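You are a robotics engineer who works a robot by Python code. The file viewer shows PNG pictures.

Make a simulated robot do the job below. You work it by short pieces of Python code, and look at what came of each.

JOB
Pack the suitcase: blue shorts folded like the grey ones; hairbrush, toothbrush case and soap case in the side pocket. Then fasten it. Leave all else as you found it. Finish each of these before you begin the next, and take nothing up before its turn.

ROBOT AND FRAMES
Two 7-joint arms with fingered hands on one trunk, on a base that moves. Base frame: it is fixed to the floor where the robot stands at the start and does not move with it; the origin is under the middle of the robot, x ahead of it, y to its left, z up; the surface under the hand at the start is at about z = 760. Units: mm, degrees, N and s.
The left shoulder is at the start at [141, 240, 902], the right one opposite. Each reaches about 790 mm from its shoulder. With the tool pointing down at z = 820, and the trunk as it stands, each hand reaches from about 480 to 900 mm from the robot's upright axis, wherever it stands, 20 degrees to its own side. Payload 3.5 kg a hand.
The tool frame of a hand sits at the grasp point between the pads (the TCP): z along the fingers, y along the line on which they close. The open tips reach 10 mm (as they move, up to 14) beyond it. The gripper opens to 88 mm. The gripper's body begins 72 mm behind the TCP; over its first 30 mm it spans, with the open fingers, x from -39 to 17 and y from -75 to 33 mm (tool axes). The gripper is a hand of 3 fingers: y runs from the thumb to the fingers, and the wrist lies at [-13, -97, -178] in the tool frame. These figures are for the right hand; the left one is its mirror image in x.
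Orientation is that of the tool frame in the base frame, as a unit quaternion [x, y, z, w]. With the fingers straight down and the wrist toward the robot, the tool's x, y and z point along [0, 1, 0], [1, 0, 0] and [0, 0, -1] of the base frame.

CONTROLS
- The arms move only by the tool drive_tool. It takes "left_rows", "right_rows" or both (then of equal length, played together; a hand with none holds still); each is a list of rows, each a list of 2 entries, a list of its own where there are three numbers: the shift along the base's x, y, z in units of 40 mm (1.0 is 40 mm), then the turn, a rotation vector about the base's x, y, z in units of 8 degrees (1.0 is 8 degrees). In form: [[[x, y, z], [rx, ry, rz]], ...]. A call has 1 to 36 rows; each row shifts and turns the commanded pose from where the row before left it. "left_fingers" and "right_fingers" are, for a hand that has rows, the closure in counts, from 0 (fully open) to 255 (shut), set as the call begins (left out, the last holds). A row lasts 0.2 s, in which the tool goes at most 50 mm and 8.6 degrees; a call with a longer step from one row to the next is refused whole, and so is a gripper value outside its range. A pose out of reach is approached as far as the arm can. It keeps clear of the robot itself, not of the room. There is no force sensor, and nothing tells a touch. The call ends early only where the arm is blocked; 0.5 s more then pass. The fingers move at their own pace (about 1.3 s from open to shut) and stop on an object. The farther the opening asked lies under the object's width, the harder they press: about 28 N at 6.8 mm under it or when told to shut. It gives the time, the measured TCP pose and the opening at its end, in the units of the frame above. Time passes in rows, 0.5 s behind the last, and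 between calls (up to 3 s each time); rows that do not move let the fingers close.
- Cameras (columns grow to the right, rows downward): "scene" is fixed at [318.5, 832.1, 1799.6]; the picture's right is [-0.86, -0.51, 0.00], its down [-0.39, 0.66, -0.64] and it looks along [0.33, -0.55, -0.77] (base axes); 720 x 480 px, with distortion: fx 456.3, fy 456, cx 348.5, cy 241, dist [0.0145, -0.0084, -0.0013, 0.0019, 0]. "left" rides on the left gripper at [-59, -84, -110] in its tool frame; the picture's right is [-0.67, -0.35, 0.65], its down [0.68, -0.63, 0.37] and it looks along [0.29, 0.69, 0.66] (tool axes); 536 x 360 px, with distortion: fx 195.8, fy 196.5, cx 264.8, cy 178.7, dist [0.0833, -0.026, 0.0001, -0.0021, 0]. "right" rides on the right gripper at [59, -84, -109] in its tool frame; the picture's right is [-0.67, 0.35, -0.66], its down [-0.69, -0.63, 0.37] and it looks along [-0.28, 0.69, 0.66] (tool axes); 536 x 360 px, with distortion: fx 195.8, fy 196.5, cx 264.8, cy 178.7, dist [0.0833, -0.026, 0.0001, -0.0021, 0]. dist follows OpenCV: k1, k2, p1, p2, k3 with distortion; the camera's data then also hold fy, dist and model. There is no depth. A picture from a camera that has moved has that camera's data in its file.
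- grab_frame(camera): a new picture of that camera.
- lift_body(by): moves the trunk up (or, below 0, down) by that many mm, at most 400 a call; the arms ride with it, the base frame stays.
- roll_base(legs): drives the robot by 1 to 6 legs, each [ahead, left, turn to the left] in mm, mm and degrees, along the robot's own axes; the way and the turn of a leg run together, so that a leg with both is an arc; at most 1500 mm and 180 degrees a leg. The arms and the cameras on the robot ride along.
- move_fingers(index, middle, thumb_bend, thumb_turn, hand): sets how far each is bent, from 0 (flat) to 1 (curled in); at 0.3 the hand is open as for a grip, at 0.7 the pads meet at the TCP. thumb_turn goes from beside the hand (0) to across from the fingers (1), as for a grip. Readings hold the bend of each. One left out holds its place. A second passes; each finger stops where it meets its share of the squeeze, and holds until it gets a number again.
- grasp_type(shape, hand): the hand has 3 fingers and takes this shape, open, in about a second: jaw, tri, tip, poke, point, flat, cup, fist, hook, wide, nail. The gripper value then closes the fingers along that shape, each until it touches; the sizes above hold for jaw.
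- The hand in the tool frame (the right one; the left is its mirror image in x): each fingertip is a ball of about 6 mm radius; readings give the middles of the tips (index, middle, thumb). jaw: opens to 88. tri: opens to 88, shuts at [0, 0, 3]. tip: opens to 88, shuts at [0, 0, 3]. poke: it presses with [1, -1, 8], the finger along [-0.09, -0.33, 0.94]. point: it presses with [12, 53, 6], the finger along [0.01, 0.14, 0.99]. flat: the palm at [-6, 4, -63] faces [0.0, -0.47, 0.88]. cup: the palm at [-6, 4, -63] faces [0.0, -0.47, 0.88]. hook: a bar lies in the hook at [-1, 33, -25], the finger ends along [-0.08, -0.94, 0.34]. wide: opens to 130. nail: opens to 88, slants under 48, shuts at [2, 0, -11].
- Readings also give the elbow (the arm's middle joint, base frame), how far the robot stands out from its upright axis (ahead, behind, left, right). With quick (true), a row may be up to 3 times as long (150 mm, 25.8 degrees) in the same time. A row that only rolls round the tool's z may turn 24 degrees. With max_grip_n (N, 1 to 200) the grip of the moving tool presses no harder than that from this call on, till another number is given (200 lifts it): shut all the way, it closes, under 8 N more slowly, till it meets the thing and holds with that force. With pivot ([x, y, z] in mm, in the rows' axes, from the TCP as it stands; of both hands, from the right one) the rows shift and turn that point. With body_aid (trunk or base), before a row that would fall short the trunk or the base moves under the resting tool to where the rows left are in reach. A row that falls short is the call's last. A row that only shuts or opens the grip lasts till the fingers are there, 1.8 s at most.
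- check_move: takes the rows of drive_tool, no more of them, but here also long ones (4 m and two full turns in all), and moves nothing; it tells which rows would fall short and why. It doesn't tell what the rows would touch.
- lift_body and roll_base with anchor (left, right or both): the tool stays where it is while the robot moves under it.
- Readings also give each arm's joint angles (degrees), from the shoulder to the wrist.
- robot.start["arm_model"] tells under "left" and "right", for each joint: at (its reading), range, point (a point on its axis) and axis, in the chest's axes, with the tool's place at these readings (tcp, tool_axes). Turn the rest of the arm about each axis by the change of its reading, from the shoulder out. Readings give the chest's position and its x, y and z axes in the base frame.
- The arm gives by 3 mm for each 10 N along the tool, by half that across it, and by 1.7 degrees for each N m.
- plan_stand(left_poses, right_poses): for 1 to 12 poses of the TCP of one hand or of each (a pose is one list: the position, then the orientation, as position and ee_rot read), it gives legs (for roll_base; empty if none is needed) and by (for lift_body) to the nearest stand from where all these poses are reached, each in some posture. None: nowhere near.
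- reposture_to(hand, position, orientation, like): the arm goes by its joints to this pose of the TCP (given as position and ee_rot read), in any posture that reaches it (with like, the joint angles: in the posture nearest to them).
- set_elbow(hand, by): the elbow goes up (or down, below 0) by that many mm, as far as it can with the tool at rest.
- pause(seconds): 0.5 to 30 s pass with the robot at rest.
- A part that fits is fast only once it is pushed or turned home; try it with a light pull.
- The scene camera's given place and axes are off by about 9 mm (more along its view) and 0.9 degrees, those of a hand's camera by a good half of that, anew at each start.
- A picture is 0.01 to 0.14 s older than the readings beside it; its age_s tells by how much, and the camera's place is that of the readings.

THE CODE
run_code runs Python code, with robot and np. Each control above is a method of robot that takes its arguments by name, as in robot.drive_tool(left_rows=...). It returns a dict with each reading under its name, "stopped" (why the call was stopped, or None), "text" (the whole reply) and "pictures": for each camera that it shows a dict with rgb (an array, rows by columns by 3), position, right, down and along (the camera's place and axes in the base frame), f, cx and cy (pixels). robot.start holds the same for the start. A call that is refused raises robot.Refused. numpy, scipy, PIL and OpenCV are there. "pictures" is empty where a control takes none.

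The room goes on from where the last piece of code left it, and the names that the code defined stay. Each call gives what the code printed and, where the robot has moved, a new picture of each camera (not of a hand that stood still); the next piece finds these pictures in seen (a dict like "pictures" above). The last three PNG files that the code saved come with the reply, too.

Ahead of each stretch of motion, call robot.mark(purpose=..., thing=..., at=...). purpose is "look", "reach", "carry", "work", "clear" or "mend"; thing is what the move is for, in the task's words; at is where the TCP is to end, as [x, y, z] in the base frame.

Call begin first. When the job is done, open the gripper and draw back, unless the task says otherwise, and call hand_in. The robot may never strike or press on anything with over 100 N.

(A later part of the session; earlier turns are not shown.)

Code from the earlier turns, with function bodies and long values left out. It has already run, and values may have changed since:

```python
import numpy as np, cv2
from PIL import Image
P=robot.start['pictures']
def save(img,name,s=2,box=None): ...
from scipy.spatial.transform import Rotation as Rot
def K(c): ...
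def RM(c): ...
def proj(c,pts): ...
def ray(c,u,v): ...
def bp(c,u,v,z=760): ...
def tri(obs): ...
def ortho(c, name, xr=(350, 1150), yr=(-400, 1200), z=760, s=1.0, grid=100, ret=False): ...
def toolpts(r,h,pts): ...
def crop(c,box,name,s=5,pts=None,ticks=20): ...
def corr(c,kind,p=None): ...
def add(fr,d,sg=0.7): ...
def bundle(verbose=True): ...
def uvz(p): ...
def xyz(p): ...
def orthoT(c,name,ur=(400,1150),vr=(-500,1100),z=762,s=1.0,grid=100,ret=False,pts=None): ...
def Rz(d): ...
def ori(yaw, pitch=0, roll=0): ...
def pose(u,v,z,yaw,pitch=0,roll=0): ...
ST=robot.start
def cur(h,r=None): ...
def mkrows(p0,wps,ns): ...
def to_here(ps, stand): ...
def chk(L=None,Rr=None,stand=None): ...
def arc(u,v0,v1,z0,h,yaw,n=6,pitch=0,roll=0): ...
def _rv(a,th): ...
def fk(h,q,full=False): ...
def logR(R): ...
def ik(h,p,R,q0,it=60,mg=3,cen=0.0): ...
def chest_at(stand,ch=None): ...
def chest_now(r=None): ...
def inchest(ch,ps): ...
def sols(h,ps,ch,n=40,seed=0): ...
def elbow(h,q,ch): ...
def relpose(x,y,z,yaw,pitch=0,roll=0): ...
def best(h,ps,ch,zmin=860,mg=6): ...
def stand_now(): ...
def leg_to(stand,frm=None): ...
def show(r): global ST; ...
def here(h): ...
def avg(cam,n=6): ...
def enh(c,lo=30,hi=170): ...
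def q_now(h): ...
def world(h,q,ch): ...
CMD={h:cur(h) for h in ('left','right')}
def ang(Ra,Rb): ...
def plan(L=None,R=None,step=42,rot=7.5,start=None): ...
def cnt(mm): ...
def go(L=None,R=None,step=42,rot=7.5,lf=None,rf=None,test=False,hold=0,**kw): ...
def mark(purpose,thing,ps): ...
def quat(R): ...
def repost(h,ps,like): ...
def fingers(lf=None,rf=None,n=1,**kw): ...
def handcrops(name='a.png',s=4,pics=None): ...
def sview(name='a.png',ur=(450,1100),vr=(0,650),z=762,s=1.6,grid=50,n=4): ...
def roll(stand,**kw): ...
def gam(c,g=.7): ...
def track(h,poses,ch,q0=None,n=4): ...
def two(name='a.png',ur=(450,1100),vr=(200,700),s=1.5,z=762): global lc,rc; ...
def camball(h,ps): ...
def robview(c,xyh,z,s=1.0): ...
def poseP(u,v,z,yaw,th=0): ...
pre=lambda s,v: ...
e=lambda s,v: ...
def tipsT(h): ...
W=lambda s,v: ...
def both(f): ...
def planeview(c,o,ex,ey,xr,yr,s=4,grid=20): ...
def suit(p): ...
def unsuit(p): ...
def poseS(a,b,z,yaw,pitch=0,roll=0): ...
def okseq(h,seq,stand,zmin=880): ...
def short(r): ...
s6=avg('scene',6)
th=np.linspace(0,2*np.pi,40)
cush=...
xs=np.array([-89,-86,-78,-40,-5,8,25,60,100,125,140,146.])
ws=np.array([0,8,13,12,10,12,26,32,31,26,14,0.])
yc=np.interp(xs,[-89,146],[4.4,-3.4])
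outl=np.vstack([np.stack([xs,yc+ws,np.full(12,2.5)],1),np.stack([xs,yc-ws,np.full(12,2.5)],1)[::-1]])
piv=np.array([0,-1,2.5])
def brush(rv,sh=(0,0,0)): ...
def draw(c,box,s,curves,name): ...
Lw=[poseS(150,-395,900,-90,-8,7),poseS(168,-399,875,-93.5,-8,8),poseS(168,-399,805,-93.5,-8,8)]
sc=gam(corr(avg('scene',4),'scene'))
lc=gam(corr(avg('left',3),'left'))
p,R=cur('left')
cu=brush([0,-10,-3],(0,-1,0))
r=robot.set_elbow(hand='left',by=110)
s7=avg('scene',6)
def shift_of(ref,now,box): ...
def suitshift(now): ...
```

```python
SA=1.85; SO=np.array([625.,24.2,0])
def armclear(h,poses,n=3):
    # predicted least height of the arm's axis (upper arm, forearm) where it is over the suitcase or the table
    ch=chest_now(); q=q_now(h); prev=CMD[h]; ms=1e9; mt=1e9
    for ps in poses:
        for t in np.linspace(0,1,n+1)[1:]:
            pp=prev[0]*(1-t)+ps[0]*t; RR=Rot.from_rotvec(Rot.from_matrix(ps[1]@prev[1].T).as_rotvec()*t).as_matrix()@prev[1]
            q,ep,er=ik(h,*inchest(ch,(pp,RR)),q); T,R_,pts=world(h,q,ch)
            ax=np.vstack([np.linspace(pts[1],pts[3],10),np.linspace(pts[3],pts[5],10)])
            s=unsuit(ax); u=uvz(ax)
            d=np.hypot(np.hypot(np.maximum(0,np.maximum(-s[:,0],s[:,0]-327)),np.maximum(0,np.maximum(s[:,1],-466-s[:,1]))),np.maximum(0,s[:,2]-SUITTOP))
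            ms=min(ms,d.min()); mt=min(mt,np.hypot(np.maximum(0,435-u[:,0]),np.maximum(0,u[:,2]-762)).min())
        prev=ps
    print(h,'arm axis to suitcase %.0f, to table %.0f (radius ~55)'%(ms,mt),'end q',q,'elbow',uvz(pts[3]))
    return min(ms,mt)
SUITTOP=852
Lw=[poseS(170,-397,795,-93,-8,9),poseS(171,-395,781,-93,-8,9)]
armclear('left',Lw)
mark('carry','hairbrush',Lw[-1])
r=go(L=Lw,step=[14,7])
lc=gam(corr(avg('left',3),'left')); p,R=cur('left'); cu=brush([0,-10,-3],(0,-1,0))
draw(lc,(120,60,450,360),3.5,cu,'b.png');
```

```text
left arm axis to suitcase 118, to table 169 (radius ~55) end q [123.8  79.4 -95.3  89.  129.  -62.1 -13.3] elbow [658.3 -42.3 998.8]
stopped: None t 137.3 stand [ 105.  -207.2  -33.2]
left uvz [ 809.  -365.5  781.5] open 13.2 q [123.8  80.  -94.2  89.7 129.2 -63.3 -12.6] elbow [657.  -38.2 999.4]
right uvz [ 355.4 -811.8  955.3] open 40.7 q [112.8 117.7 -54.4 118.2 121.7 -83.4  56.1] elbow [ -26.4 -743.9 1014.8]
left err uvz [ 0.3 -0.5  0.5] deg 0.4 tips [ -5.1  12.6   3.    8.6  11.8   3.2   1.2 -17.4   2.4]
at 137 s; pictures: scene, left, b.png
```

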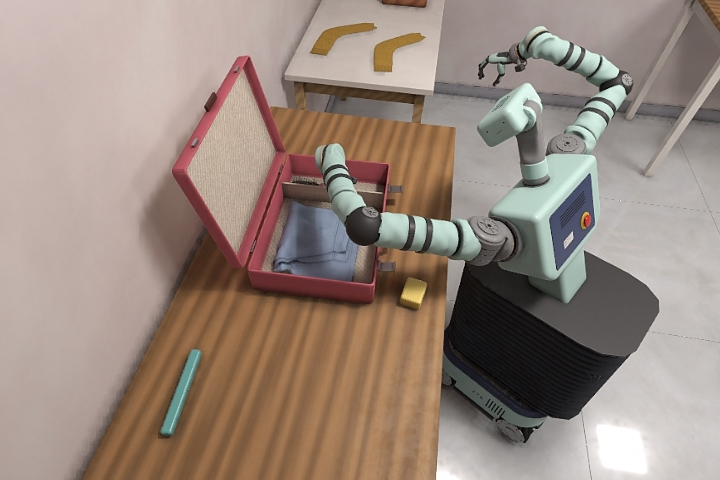

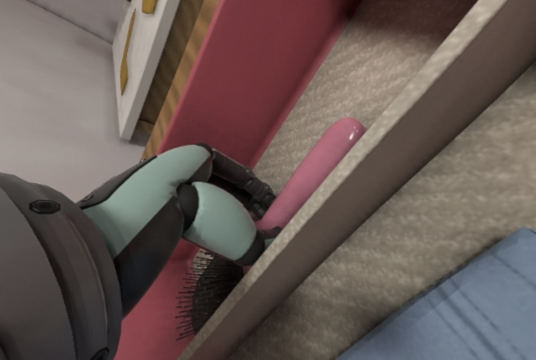

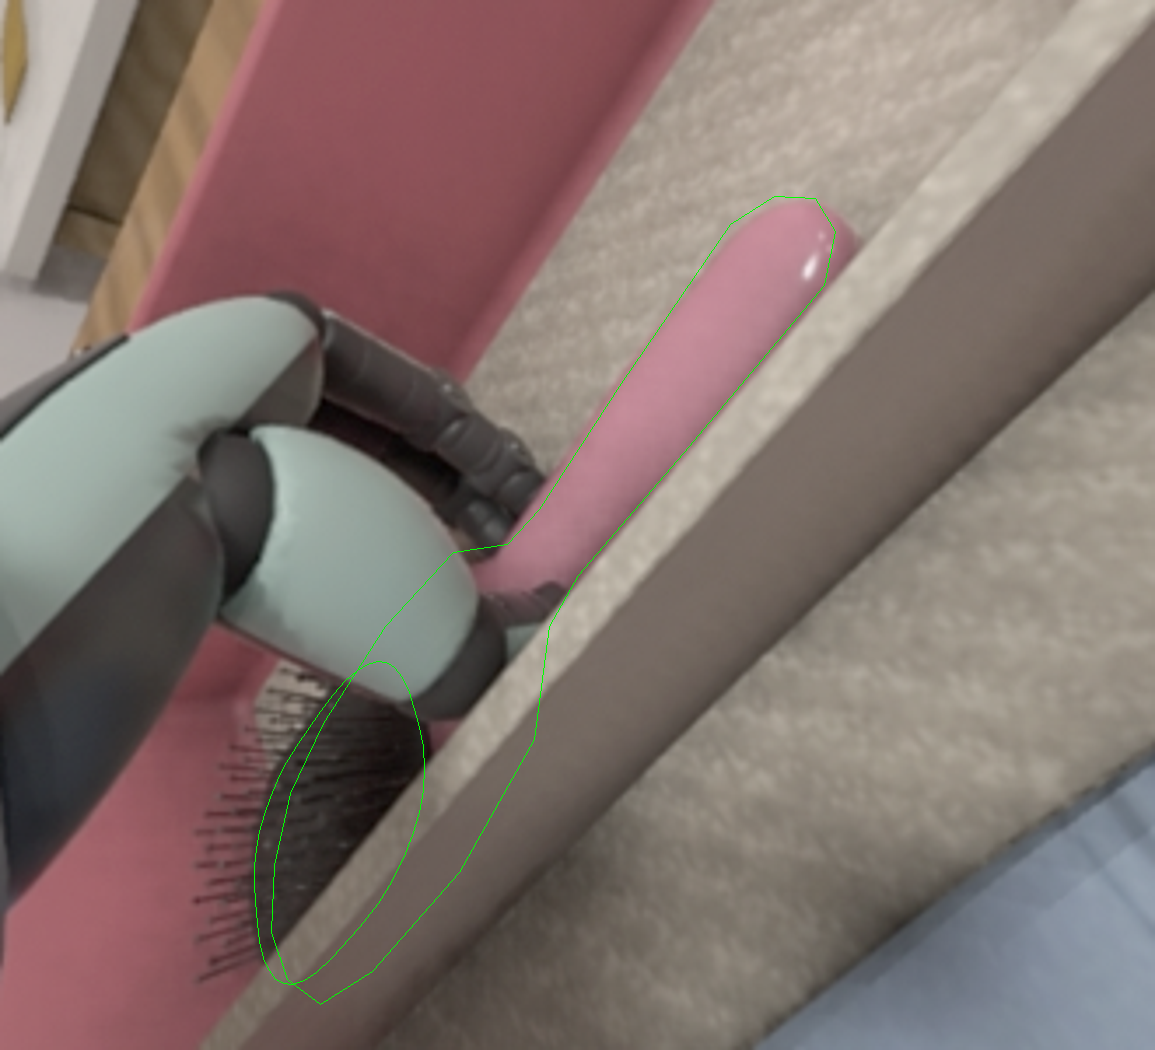

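```python
r=go(L=[poseS(171,-395,777.5,-93,-7,7)],step=4)
Lw=[poseS(171,-395.5,777.5,-93,-7,7),poseS(171,-398,795,-93,-7,7),poseS(165,-400,860,-90,-5,5),poseS(150,-370,905,-80,0,0)]
mark('clear','hairbrush',Lw[-1])
r=go(L=Lw,step=[.2,9,25,30],lf=cnt(27))
lc=gam(corr(avg('left',3),'left')); sc=gam(corr(avg('scene',4),'scene'))
def sortho(c,name,ar=(-20,345),br=(-480,-330),z=772,s=3.5,grid=20,pts=None):
    im=planeview(c,suit([0,0,z]),suit([1,0,0])-suit([0,0,0]),suit([0,0,0])-suit([0,1,0]),ar,(-br[1],-br[0]),s=s,grid=grid)
    if pts is not None:
        for q in pts: cv2.circle(im,(int((q[0]-ar[0])*s),int((-q[1]+br[1])*s)),3,(255,0,0),-1)
    if name: Image.fromarray(im).save(name)
    return im
sortho(lc,'a.png');
a=orthoT(sc,'b.png',ur=(980,1070),vr=(200,460),z=782,s=5,grid=20)
```

```text
stopped: None t 138.0 stand [ 105.  -207.2  -33.2]
left uvz [ 808.8 -364.8  778.8] open 13.3 q [122.6  80.  -93.5  88.6 131.2 -62.8 -13.6] elbow [658.6 -37.6 996.5]
right uvz [ 355.3 -811.7  955.4] open 40.7 q [112.8 117.7 -54.4 118.2 121.7 -83.4  56.1] elbow [ -26.4 -743.9 1014.8]
left err uvz [0.1 0.2 1.3] deg 0.3 tips [ -3.9  12.9   4.4   9.3  12.8   3.    1.2 -17.4   2.4]
stopped: None t 141.3 stand [ 105.  -207.1  -33.2]
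left uvz [ 790.2 -340.8  906. ] open 26.0 q [136.1  88.1 -91.9  90.5 140.3 -74.3   5.8] elbow [ 634.    -1.1 1032.9]
right uvz [ 355.4 -810.4  954.9] open 40.7 q [112.5 117.6 -54.7 118.3 121.4 -83.   56. ] elbow [ -27.  -745.2 1015.7]
left err uvz [ 3.3 -0.   1. ] deg 0.3 tips [ -4.5  20.2   4.    8.5  18.8   3.2  -0.4 -21.2   2.9]
at 141 s; pictures: scene, left, a.png, b.png
```

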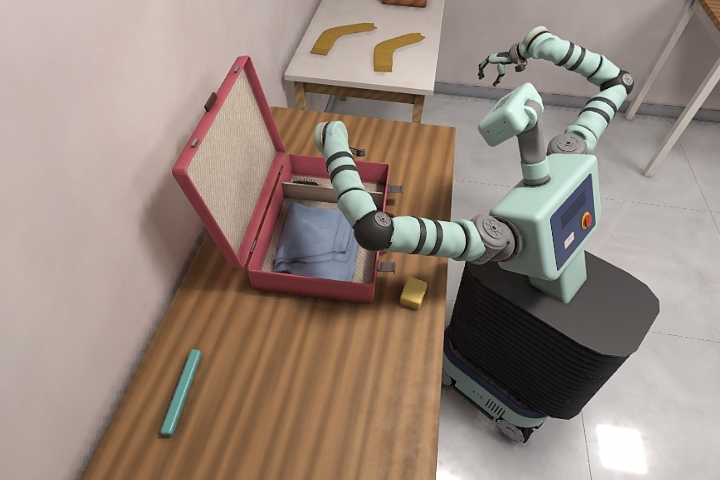

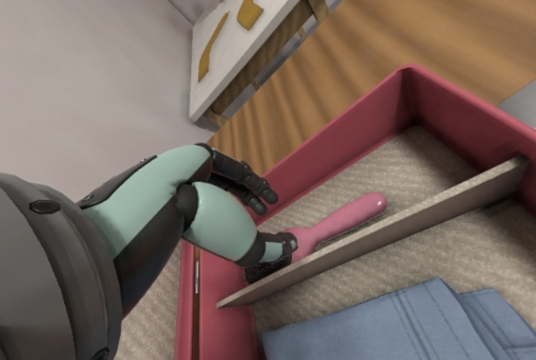

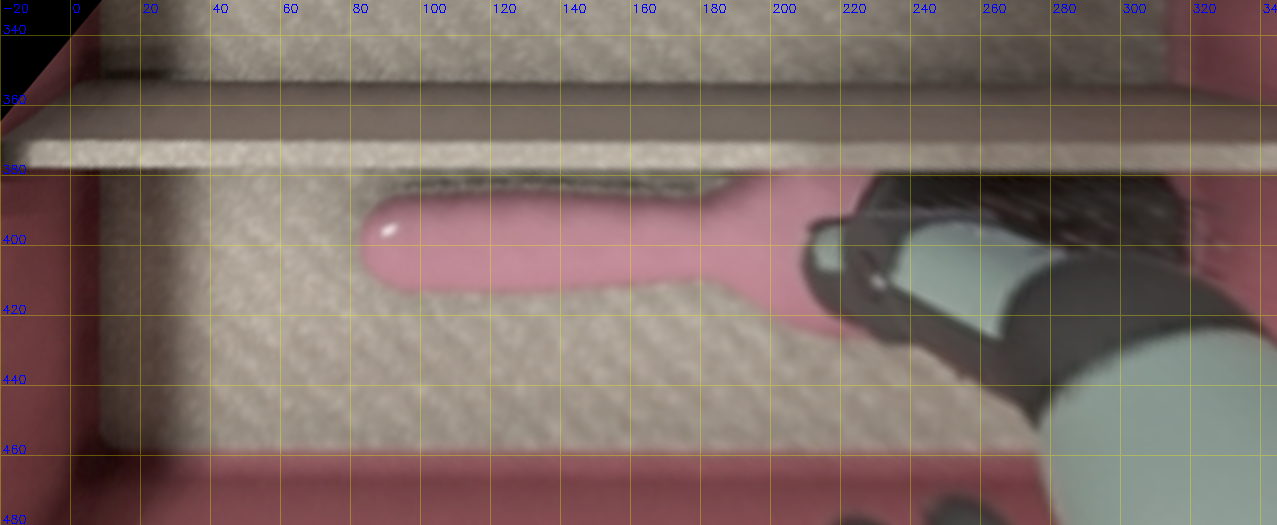

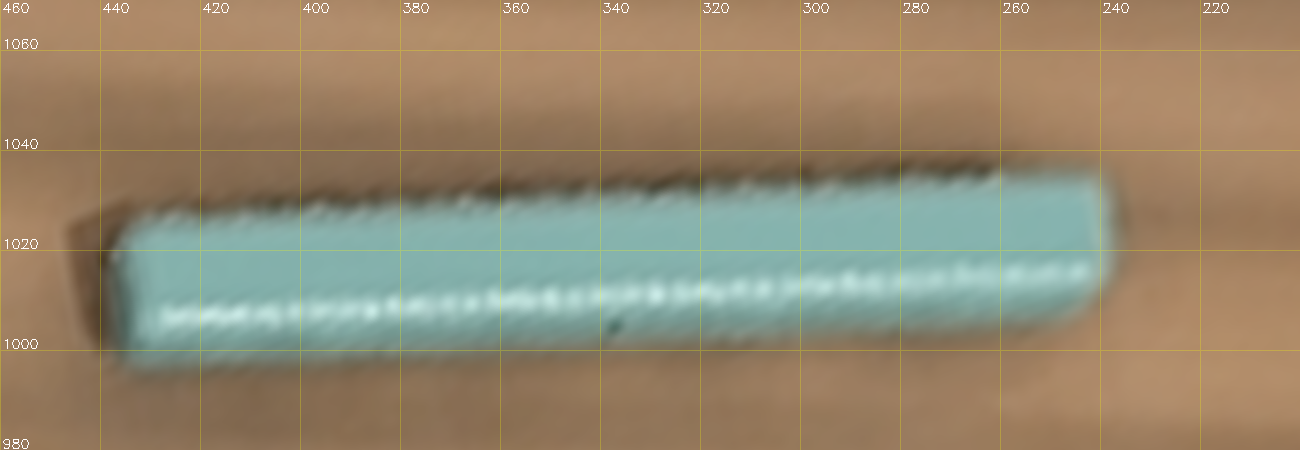

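```python
pickT=pose(1020,318,776,3,10)
mark('reach','toothbrush case',pickT)
r=roll((166,-125,-25))
Lw=[pose(875,60,930,-40,5),pose(950,250,890,-10,10),pose(1017,318,820,3,10)]
armclear('left',Lw+[pickT])
go(L=Lw+[pickT],test=True)
```

```text
stopped: None t 143.0 stand [ 166.5 -127.6  -24.9]
left uvz [ 861.8 -159.4  906.7] open 25.8 q [136.1  88.1 -91.9  90.4 140.4 -74.4   5.7] elbow [ 660.   157.3 1032.6]
right uvz [ 500.  -684.9  955.5] open 40.7 q [112.6 117.6 -54.7 118.3 121.4 -83.   56.1] elbow [ 112.4 -676.  1016.7]
left arm axis to suitcase 164, to table 157 (radius ~55) end q [ 112.4  100.3 -120.    41.8  157.4  -38.6  -15.9] elbow [629.  218.8 976.2]
rows [16] every row is in reach
at 143 s; pictures: scene, right, left
```

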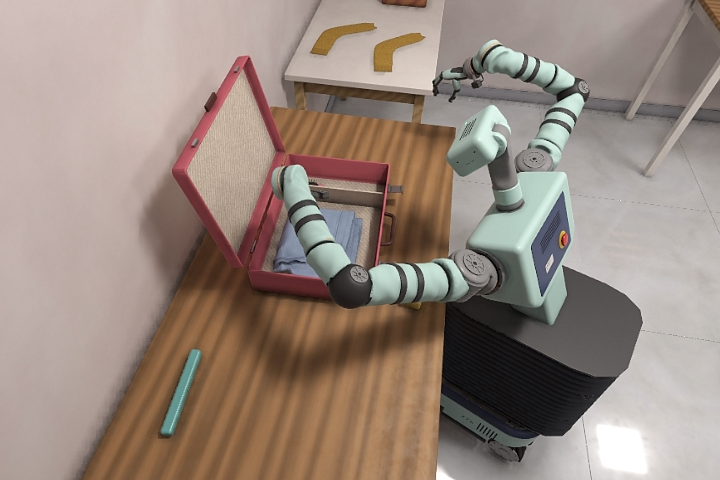

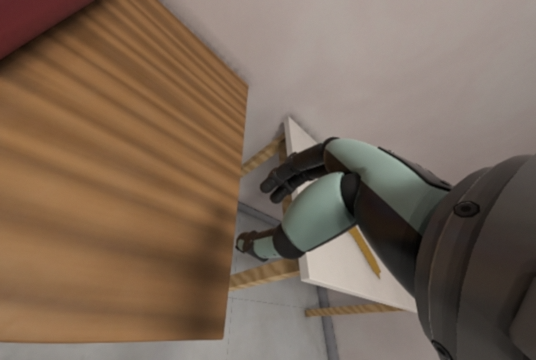

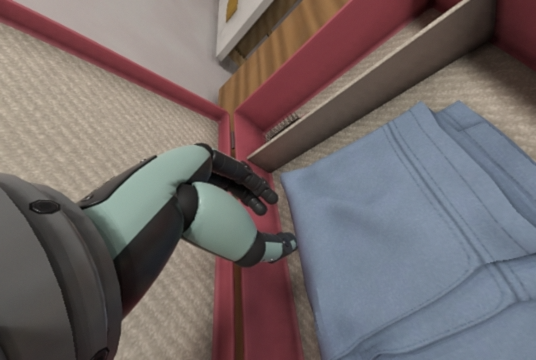

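```python
r=go(L=Lw,step=[44,44,32],lf=cnt(42))
lc=gam(corr(avg('left',3),'left')); tp=tipsT('left'); print(tp)
a=orthoT(lc,None,ur=(970,1070),vr=(200,460),z=782,s=5,grid=20,pts=tp,ret=True)
sc=gam(corr(avg('scene',4),'scene'))
b=orthoT(sc,None,ur=(970,1070),vr=(200,460),z=782,s=5,grid=20,pts=tp,ret=True)
Image.fromarray(np.vstack([a,b])).save('a.png')
```

```text
stopped: None t 147.1 stand [ 166.4 -127.8  -25. ]
left uvz [1017.6  315.2  820.3] open 39.7 q [ 117.7  104.4 -110.7   44.2  141.   -46.5   -4.9] elbow [614.7 230.8 988.5]
right uvz [ 499.2 -684.4  955. ] open 40.7 q [112.5 117.5 -54.7 118.3 121.4 -83.   56. ] elbow [ 111.1 -675.5 1017.4]
left err uvz [ 0.6 -2.8  0.3] deg 0.2 tips [ -5.   26.1   3.9   9.3  26.8   2.8  -0.8 -27.1   2.1]
[[1044.2  311.5  821. ]
 [1043.9  325.8  822.3]
 [ 991.3  313.1  813.5]]
at 147 s; pictures: scene, left, a.png
```

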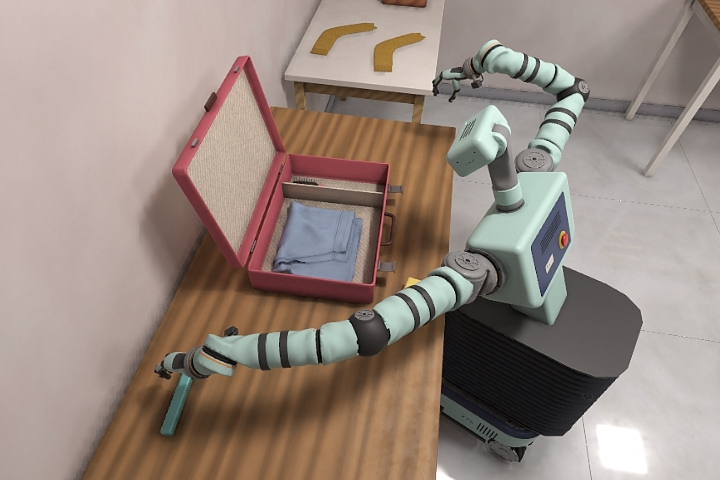

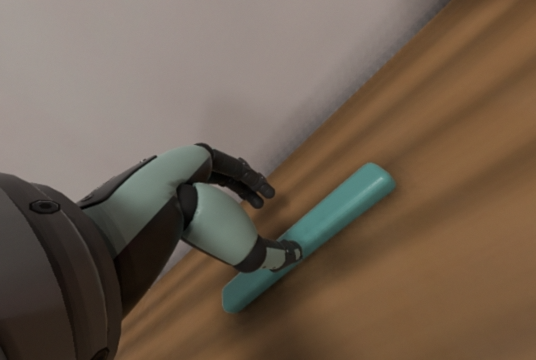

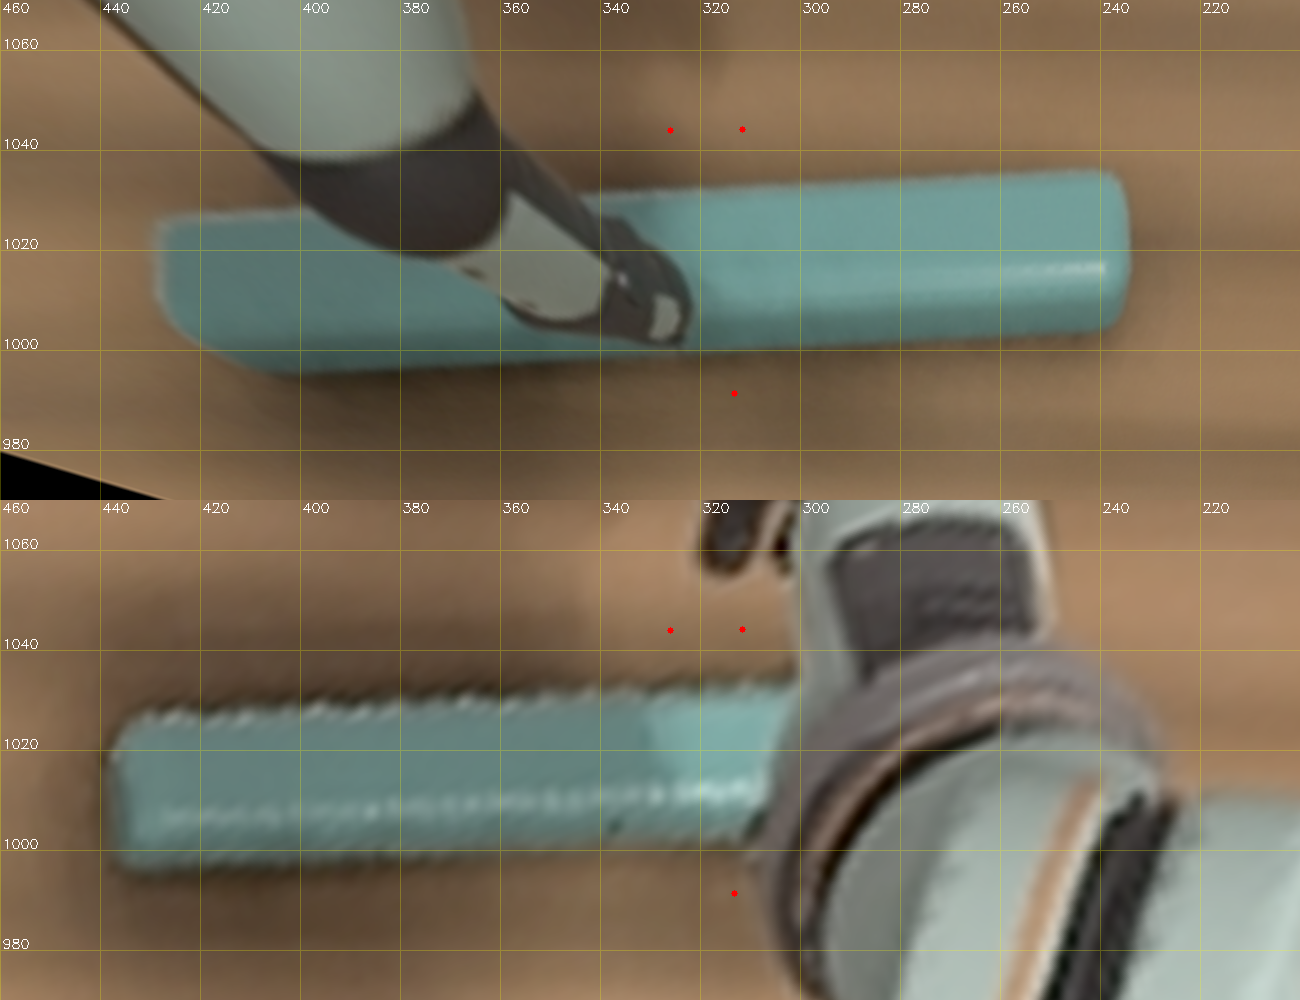

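```python
pickT=pose(1019,320,775,3,10)
r=go(L=[pose(1018.5,320,792,3,10),pickT],step=[15,9])
r=fingers(lf=255,n=4)
crop(gam(avg('left',2)),(150,110,440,360),'a.png',s=4)
```

```text
stopped: None t 148.3 stand [ 166.4 -127.8  -25. ]
left uvz [1020.4  318.1  775.4] open 39.3 q [ 107.1  102.  -110.5   43.6  151.5  -39.2  -13.1] elbow [623.7 226.8 974.8]
right uvz [ 499.4 -685.4  956. ] open 40.7 q [112.5 117.5 -54.7 118.3 121.3 -82.9  56. ] elbow [ 111.1 -675.5 1017.4]
left err uvz [ 1.4 -1.9  0.4] deg 0.2 tips [ -5.   26.1   3.9   9.3  26.8   2.8  -1.4 -27.1   3. ]
stopped: None t 150.7 stand [ 166.4 -127.8  -25. ]
left uvz [1019.6  318.9  773.7] open 15.1 q [ 107.2  102.3 -110.5   44.1  151.1  -39.   -13. ] elbow [621.9 225.2 974.3]
right uvz [ 499.9 -685.1  956.1] open 40.7 q [112.5 117.5 -54.7 118.3 121.3 -83.   56. ] elbow [ 111.1 -675.5 1017.4]
left tips [ -4.3  14.2   3.2  10.2  14.9   3.4   0.3 -17.4   3.8] bend [0.62, 0.62, 0.59, 1.0]
right tips [  5.   26.6   2.4  -8.5  25.7   3.7  -0.6 -26.7   3.7] bend [0.52, 0.52, 0.52, 1.0]
at 151 s; pictures: scene, left, a.png
```

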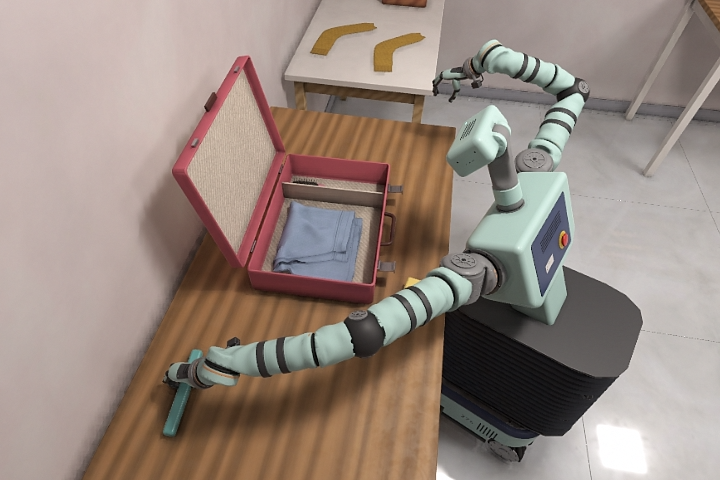

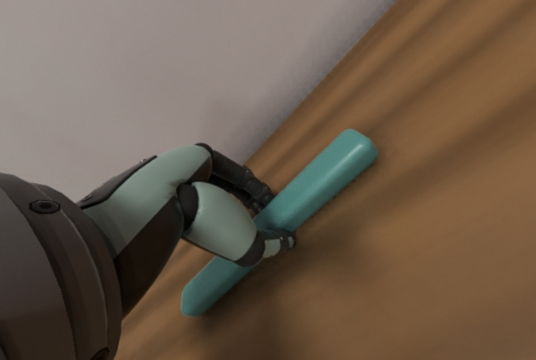

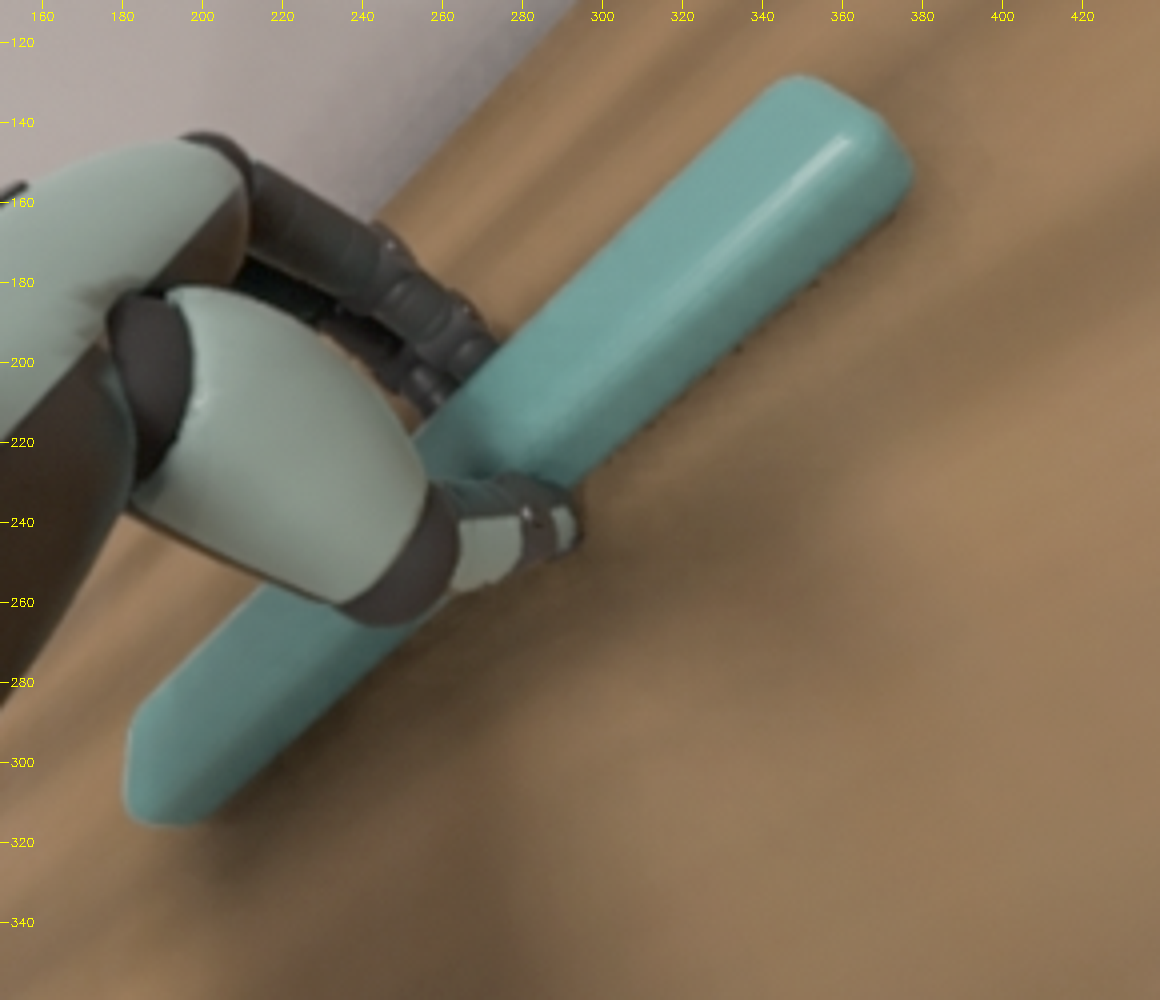

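```python
Lw=[pose(1015,319,800,3,10),pose(985,305,860,-4,11),pose(890,225,910,-22,12),pose(795,-60,925,-68,16),poseS(168,-400,905,-92,20),poseS(168,-424,870,-94,22)]
placeT=poseS(168,-433,781,-95,23)
armclear('left',Lw+[placeT])
go(L=Lw+[placeT],test=True)
```

```text
left arm axis to suitcase 55, to table 145 (radius ~55) end q [113.4  57.5 -84.7  81.9 143.5 -32.6 -35.8] elbow [721.4  18.6 945.1]
rows [28] every row is in reach
at 151 s; pictures: scene
```

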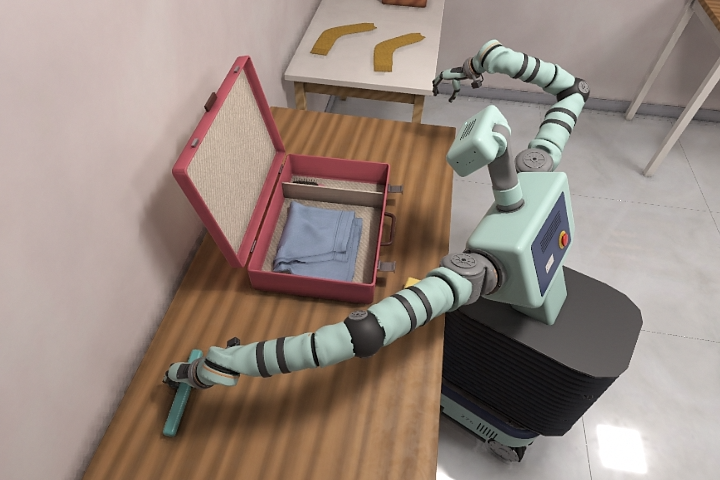

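```python
mark('carry','toothbrush case',placeT)
r=go(L=Lw,step=[14,36,44,44,44,22])
lc=gam(corr(avg('left',3),'left')); sc=gam(corr(avg('scene',4),'scene'))
p,R=cur('left')
def boxcurves(p,R,c,h):
    out=[]
    for ax in range(3):
        o=[i for i in range(3) if i!=ax]
        for s1 in (-1,1):
            for s2 in (-1,1):
                q=np.zeros((8,3)); q[:,ax]=np.linspace(-h[ax],h[ax],8); q[:,o[0]]=s1*h[o[0]]; q[:,o[1]]=s2*h[o[1]]
                out.append(p+(q+c)@R.T)
    return out
Mt=Rot.from_euler('x',10,degrees=True).as_matrix()
cu=boxcurves(p,R@Mt,np.array([14,-1.5,2.5]),[98,9,8])
draw(lc,(120,60,470,360),3.5,cu,'b.png'); draw(sc,(260,120,410,230),7,cu,'a.png')
armclear('left',[placeT])
```

```text
stopped: None t 156.7 stand [ 166.4 -127.8  -25. ]
left uvz [ 807.3 -393.4  866.3] open 15.0 q [122.7  61.8 -83.5  83.4 142.7 -41.3 -23. ] elbow [713.   29.4 990.6]
right uvz [ 499.5 -685.4  954.5] open 40.7 q [112.6 117.7 -54.7 118.4 121.4 -82.9  56. ] elbow [ 109.4 -674.1 1016. ]
left err uvz [ 0.7  0.7 -3.7] deg 0.2 tips [ -5.6  14.    4.    9.4  14.3   2.9  -0.4 -17.6   2. ]
left arm axis to suitcase 55, to table 145 (radius ~55) end q [111.4  57.8 -81.8  82.5 140.2 -33.7 -33.4] elbow [722.5  19.8 939.4]
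at 157 s; pictures: scene, left, b.png, a.png
```

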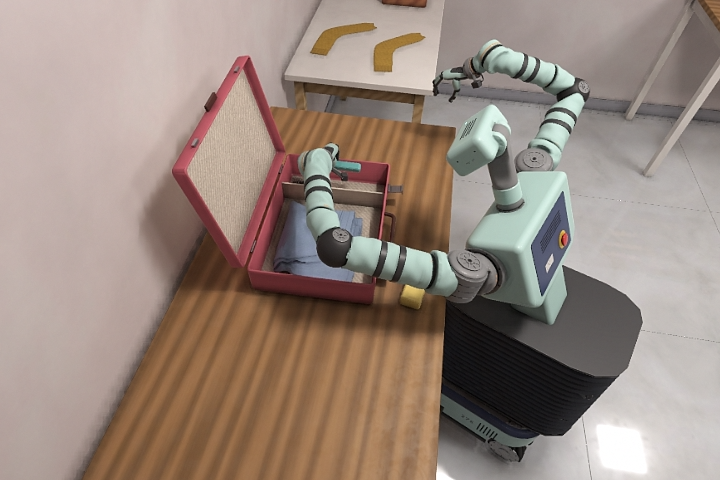

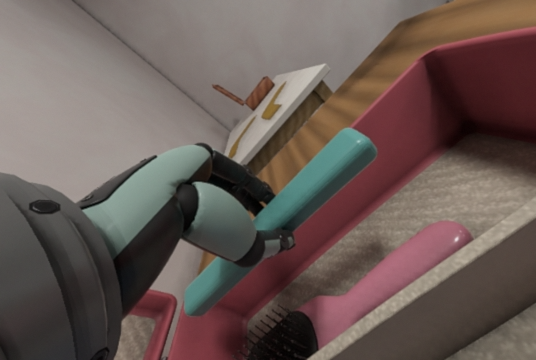

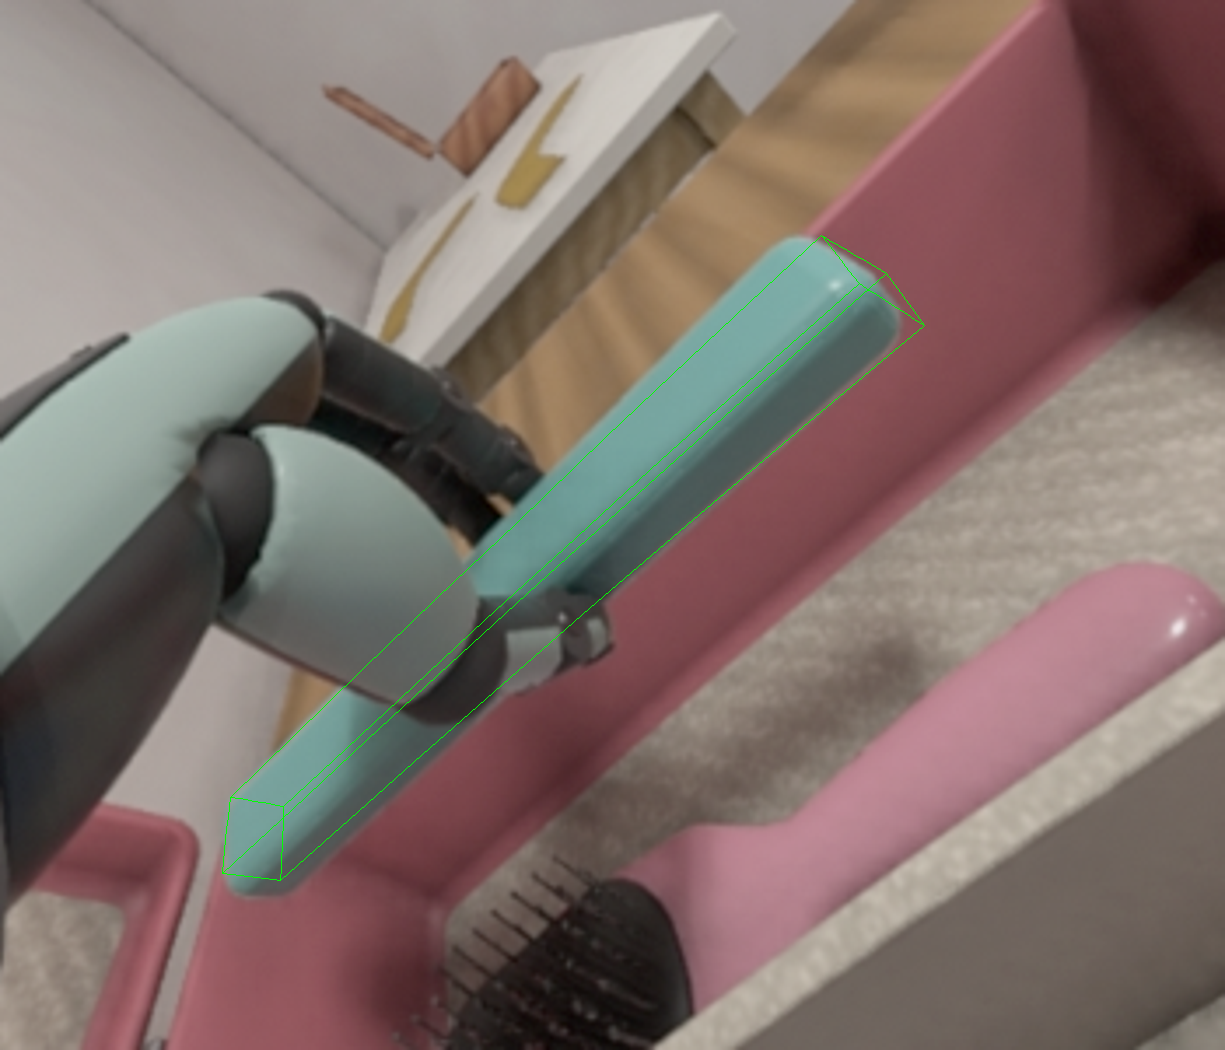

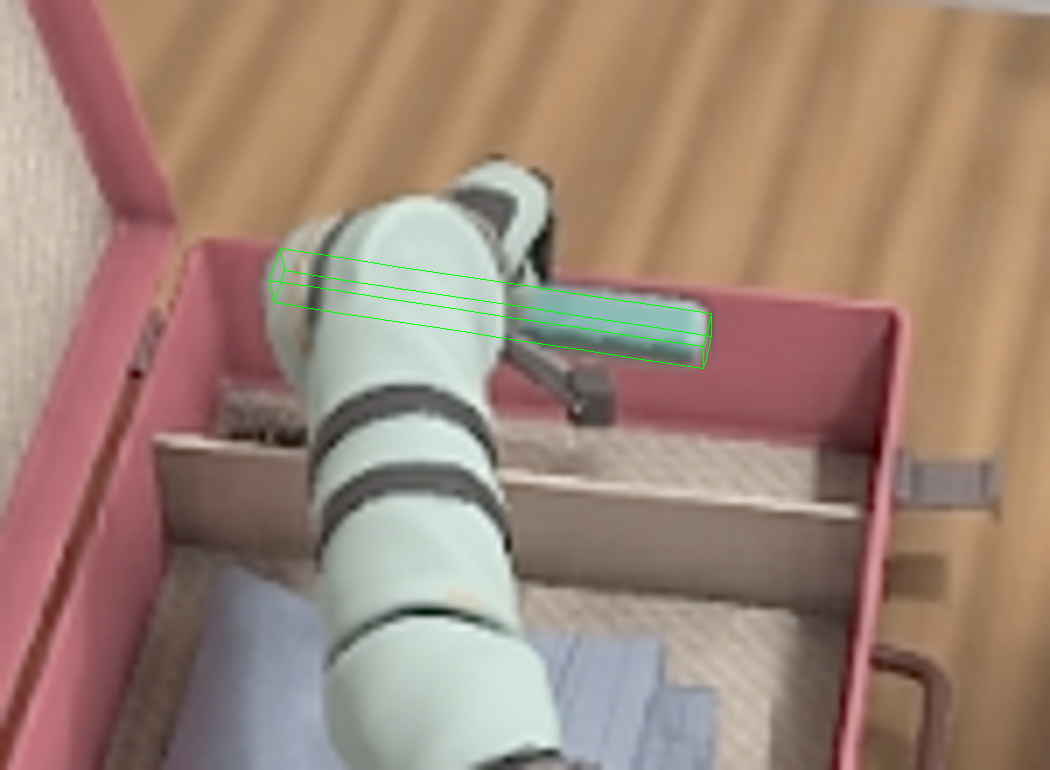

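```python
Lw=[poseS(168,-429,820,-96.5,23),poseS(168,-432,797,-97.5,23),poseS(168,-433,785,-97.5,23)]
r=go(L=Lw,step=[18,12,6])
print(unsuit(cur('left')[0]))
lc=gam(corr(avg('left',3),'left')); sc=gam(corr(avg('scene',4),'scene'))
crop(lc,(120,60,470,360),'b.png',s=3.5); crop(sc,(260,120,410,230),'a.png',s=7)
```

```text
stopped: None t 158.8 stand [ 166.4 -127.8  -24.9]
left uvz [ 808.2 -404.4  785.5] open 14.5 q [109.3  57.1 -76.1  80.9 139.7 -39.9 -32.6] elbow [720.8  21.6 930.2]
right uvz [ 499.4 -685.2  954.7] open 40.7 q [112.7 117.7 -54.5 118.3 121.6 -83.3  56.1] elbow [ 114.3 -674.7 1016. ]
left err uvz [ 1.3 -1.3  0.5] deg 0.2 tips [ -5.6  14.    4.   10.5  14.8   2.7  -0.4 -17.6   2. ]
[ 169.3 -434.3  785.5]
at 159 s; pictures: scene, left, b.png, a.png
```

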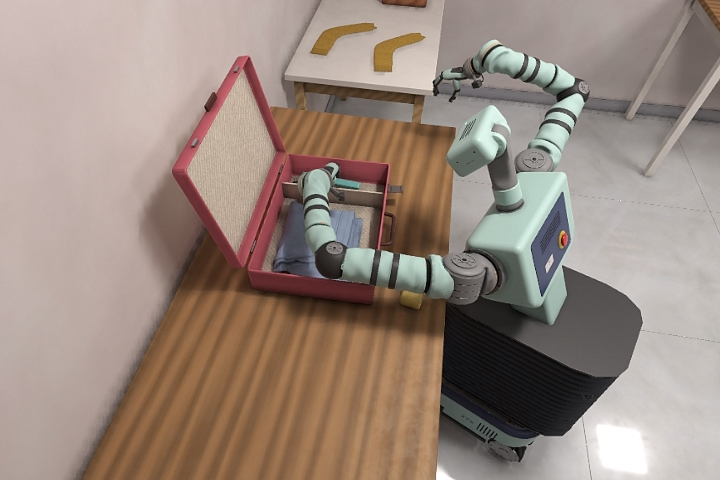

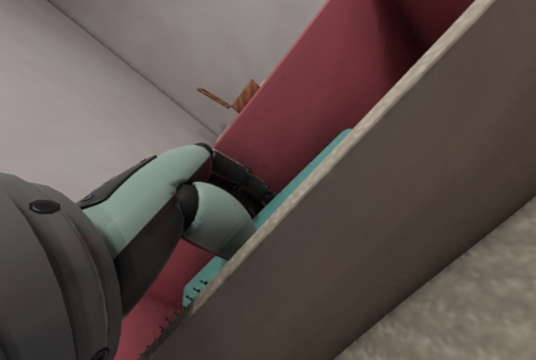

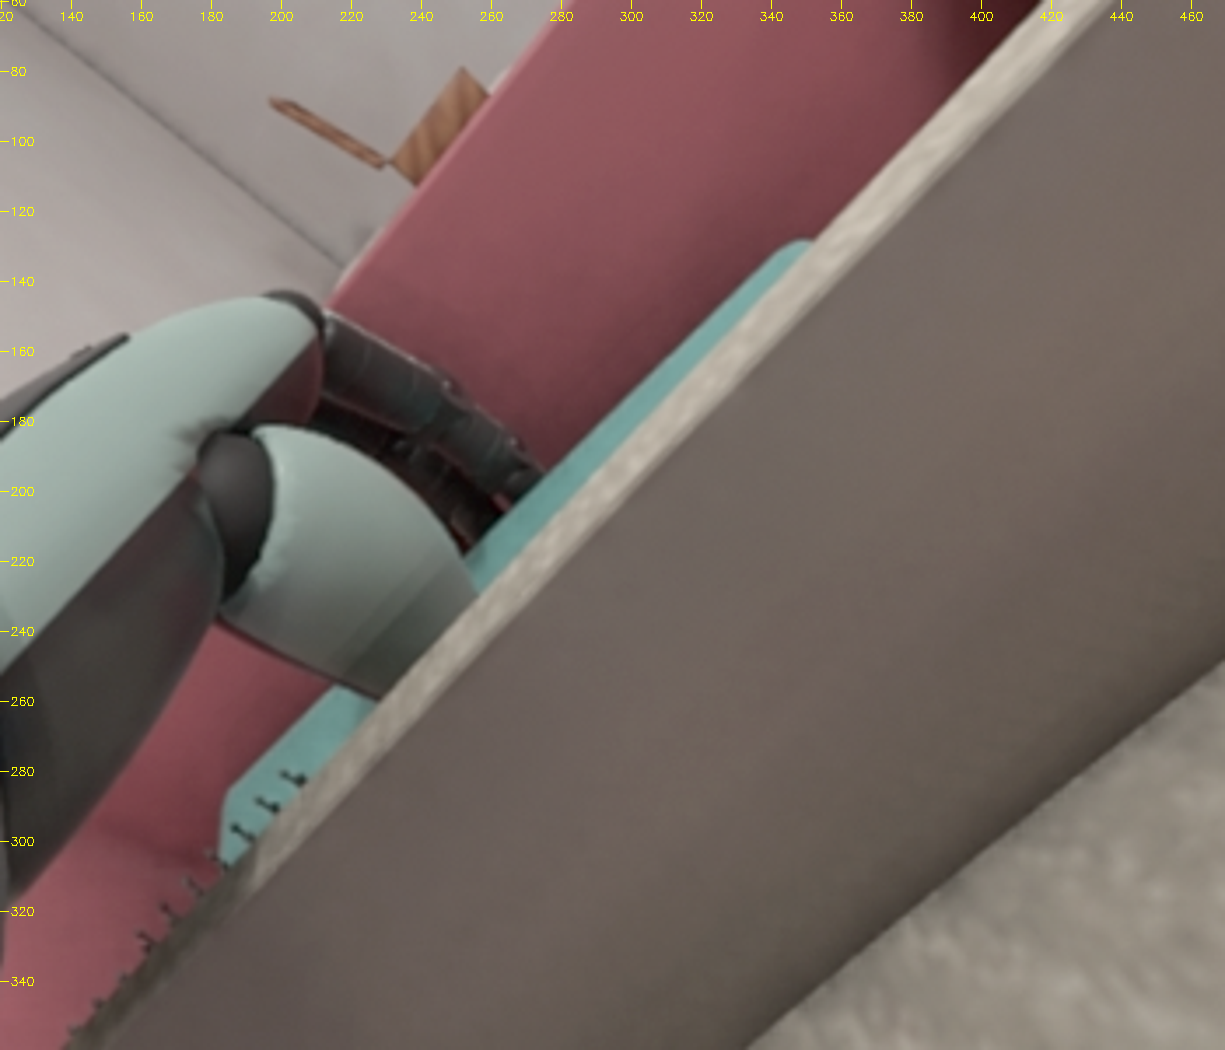

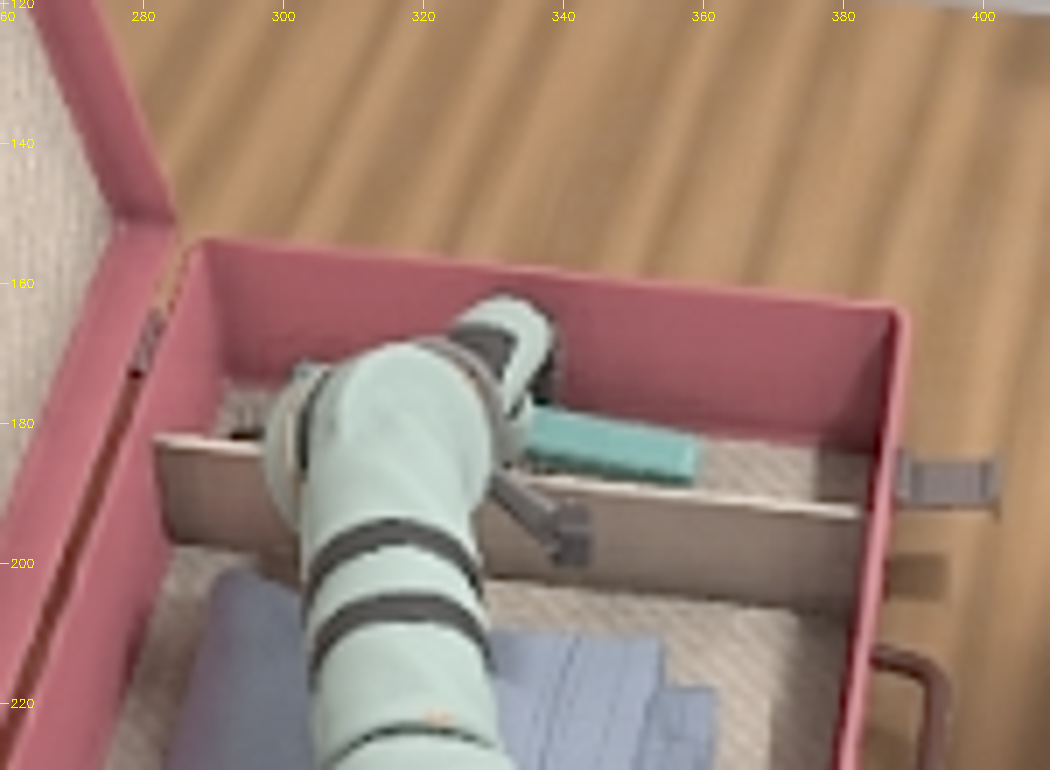

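```python
import inspect
sc=corr(avg('scene'),'scene'); lc=corr(avg('left'),'left')
Image.fromarray(sc['rgb']).resize((1440,960),Image.BICUBIC).save('sc.png')
Image.fromarray(gam(lc)['rgb'] if isinstance(gam(lc),dict) else gam(lc)).resize((1072,720),Image.BICUBIC).save('lc.png')
crop(sc,(220,120,420,300),'sc2.png',5)
print(unsuit(cur('left')[0]), unsuit(toolpts(ST,'left',ST['left_fingertips'])))
```

```text
[ 169.3 -434.3  785.5] [[ 161.8 -447.9  787.3]
 [ 177.7 -450.3  788.8]
 [ 170.9 -419.   776.8]]
at 159 s; pictures: sc.png, lc.png, sc2.png
```

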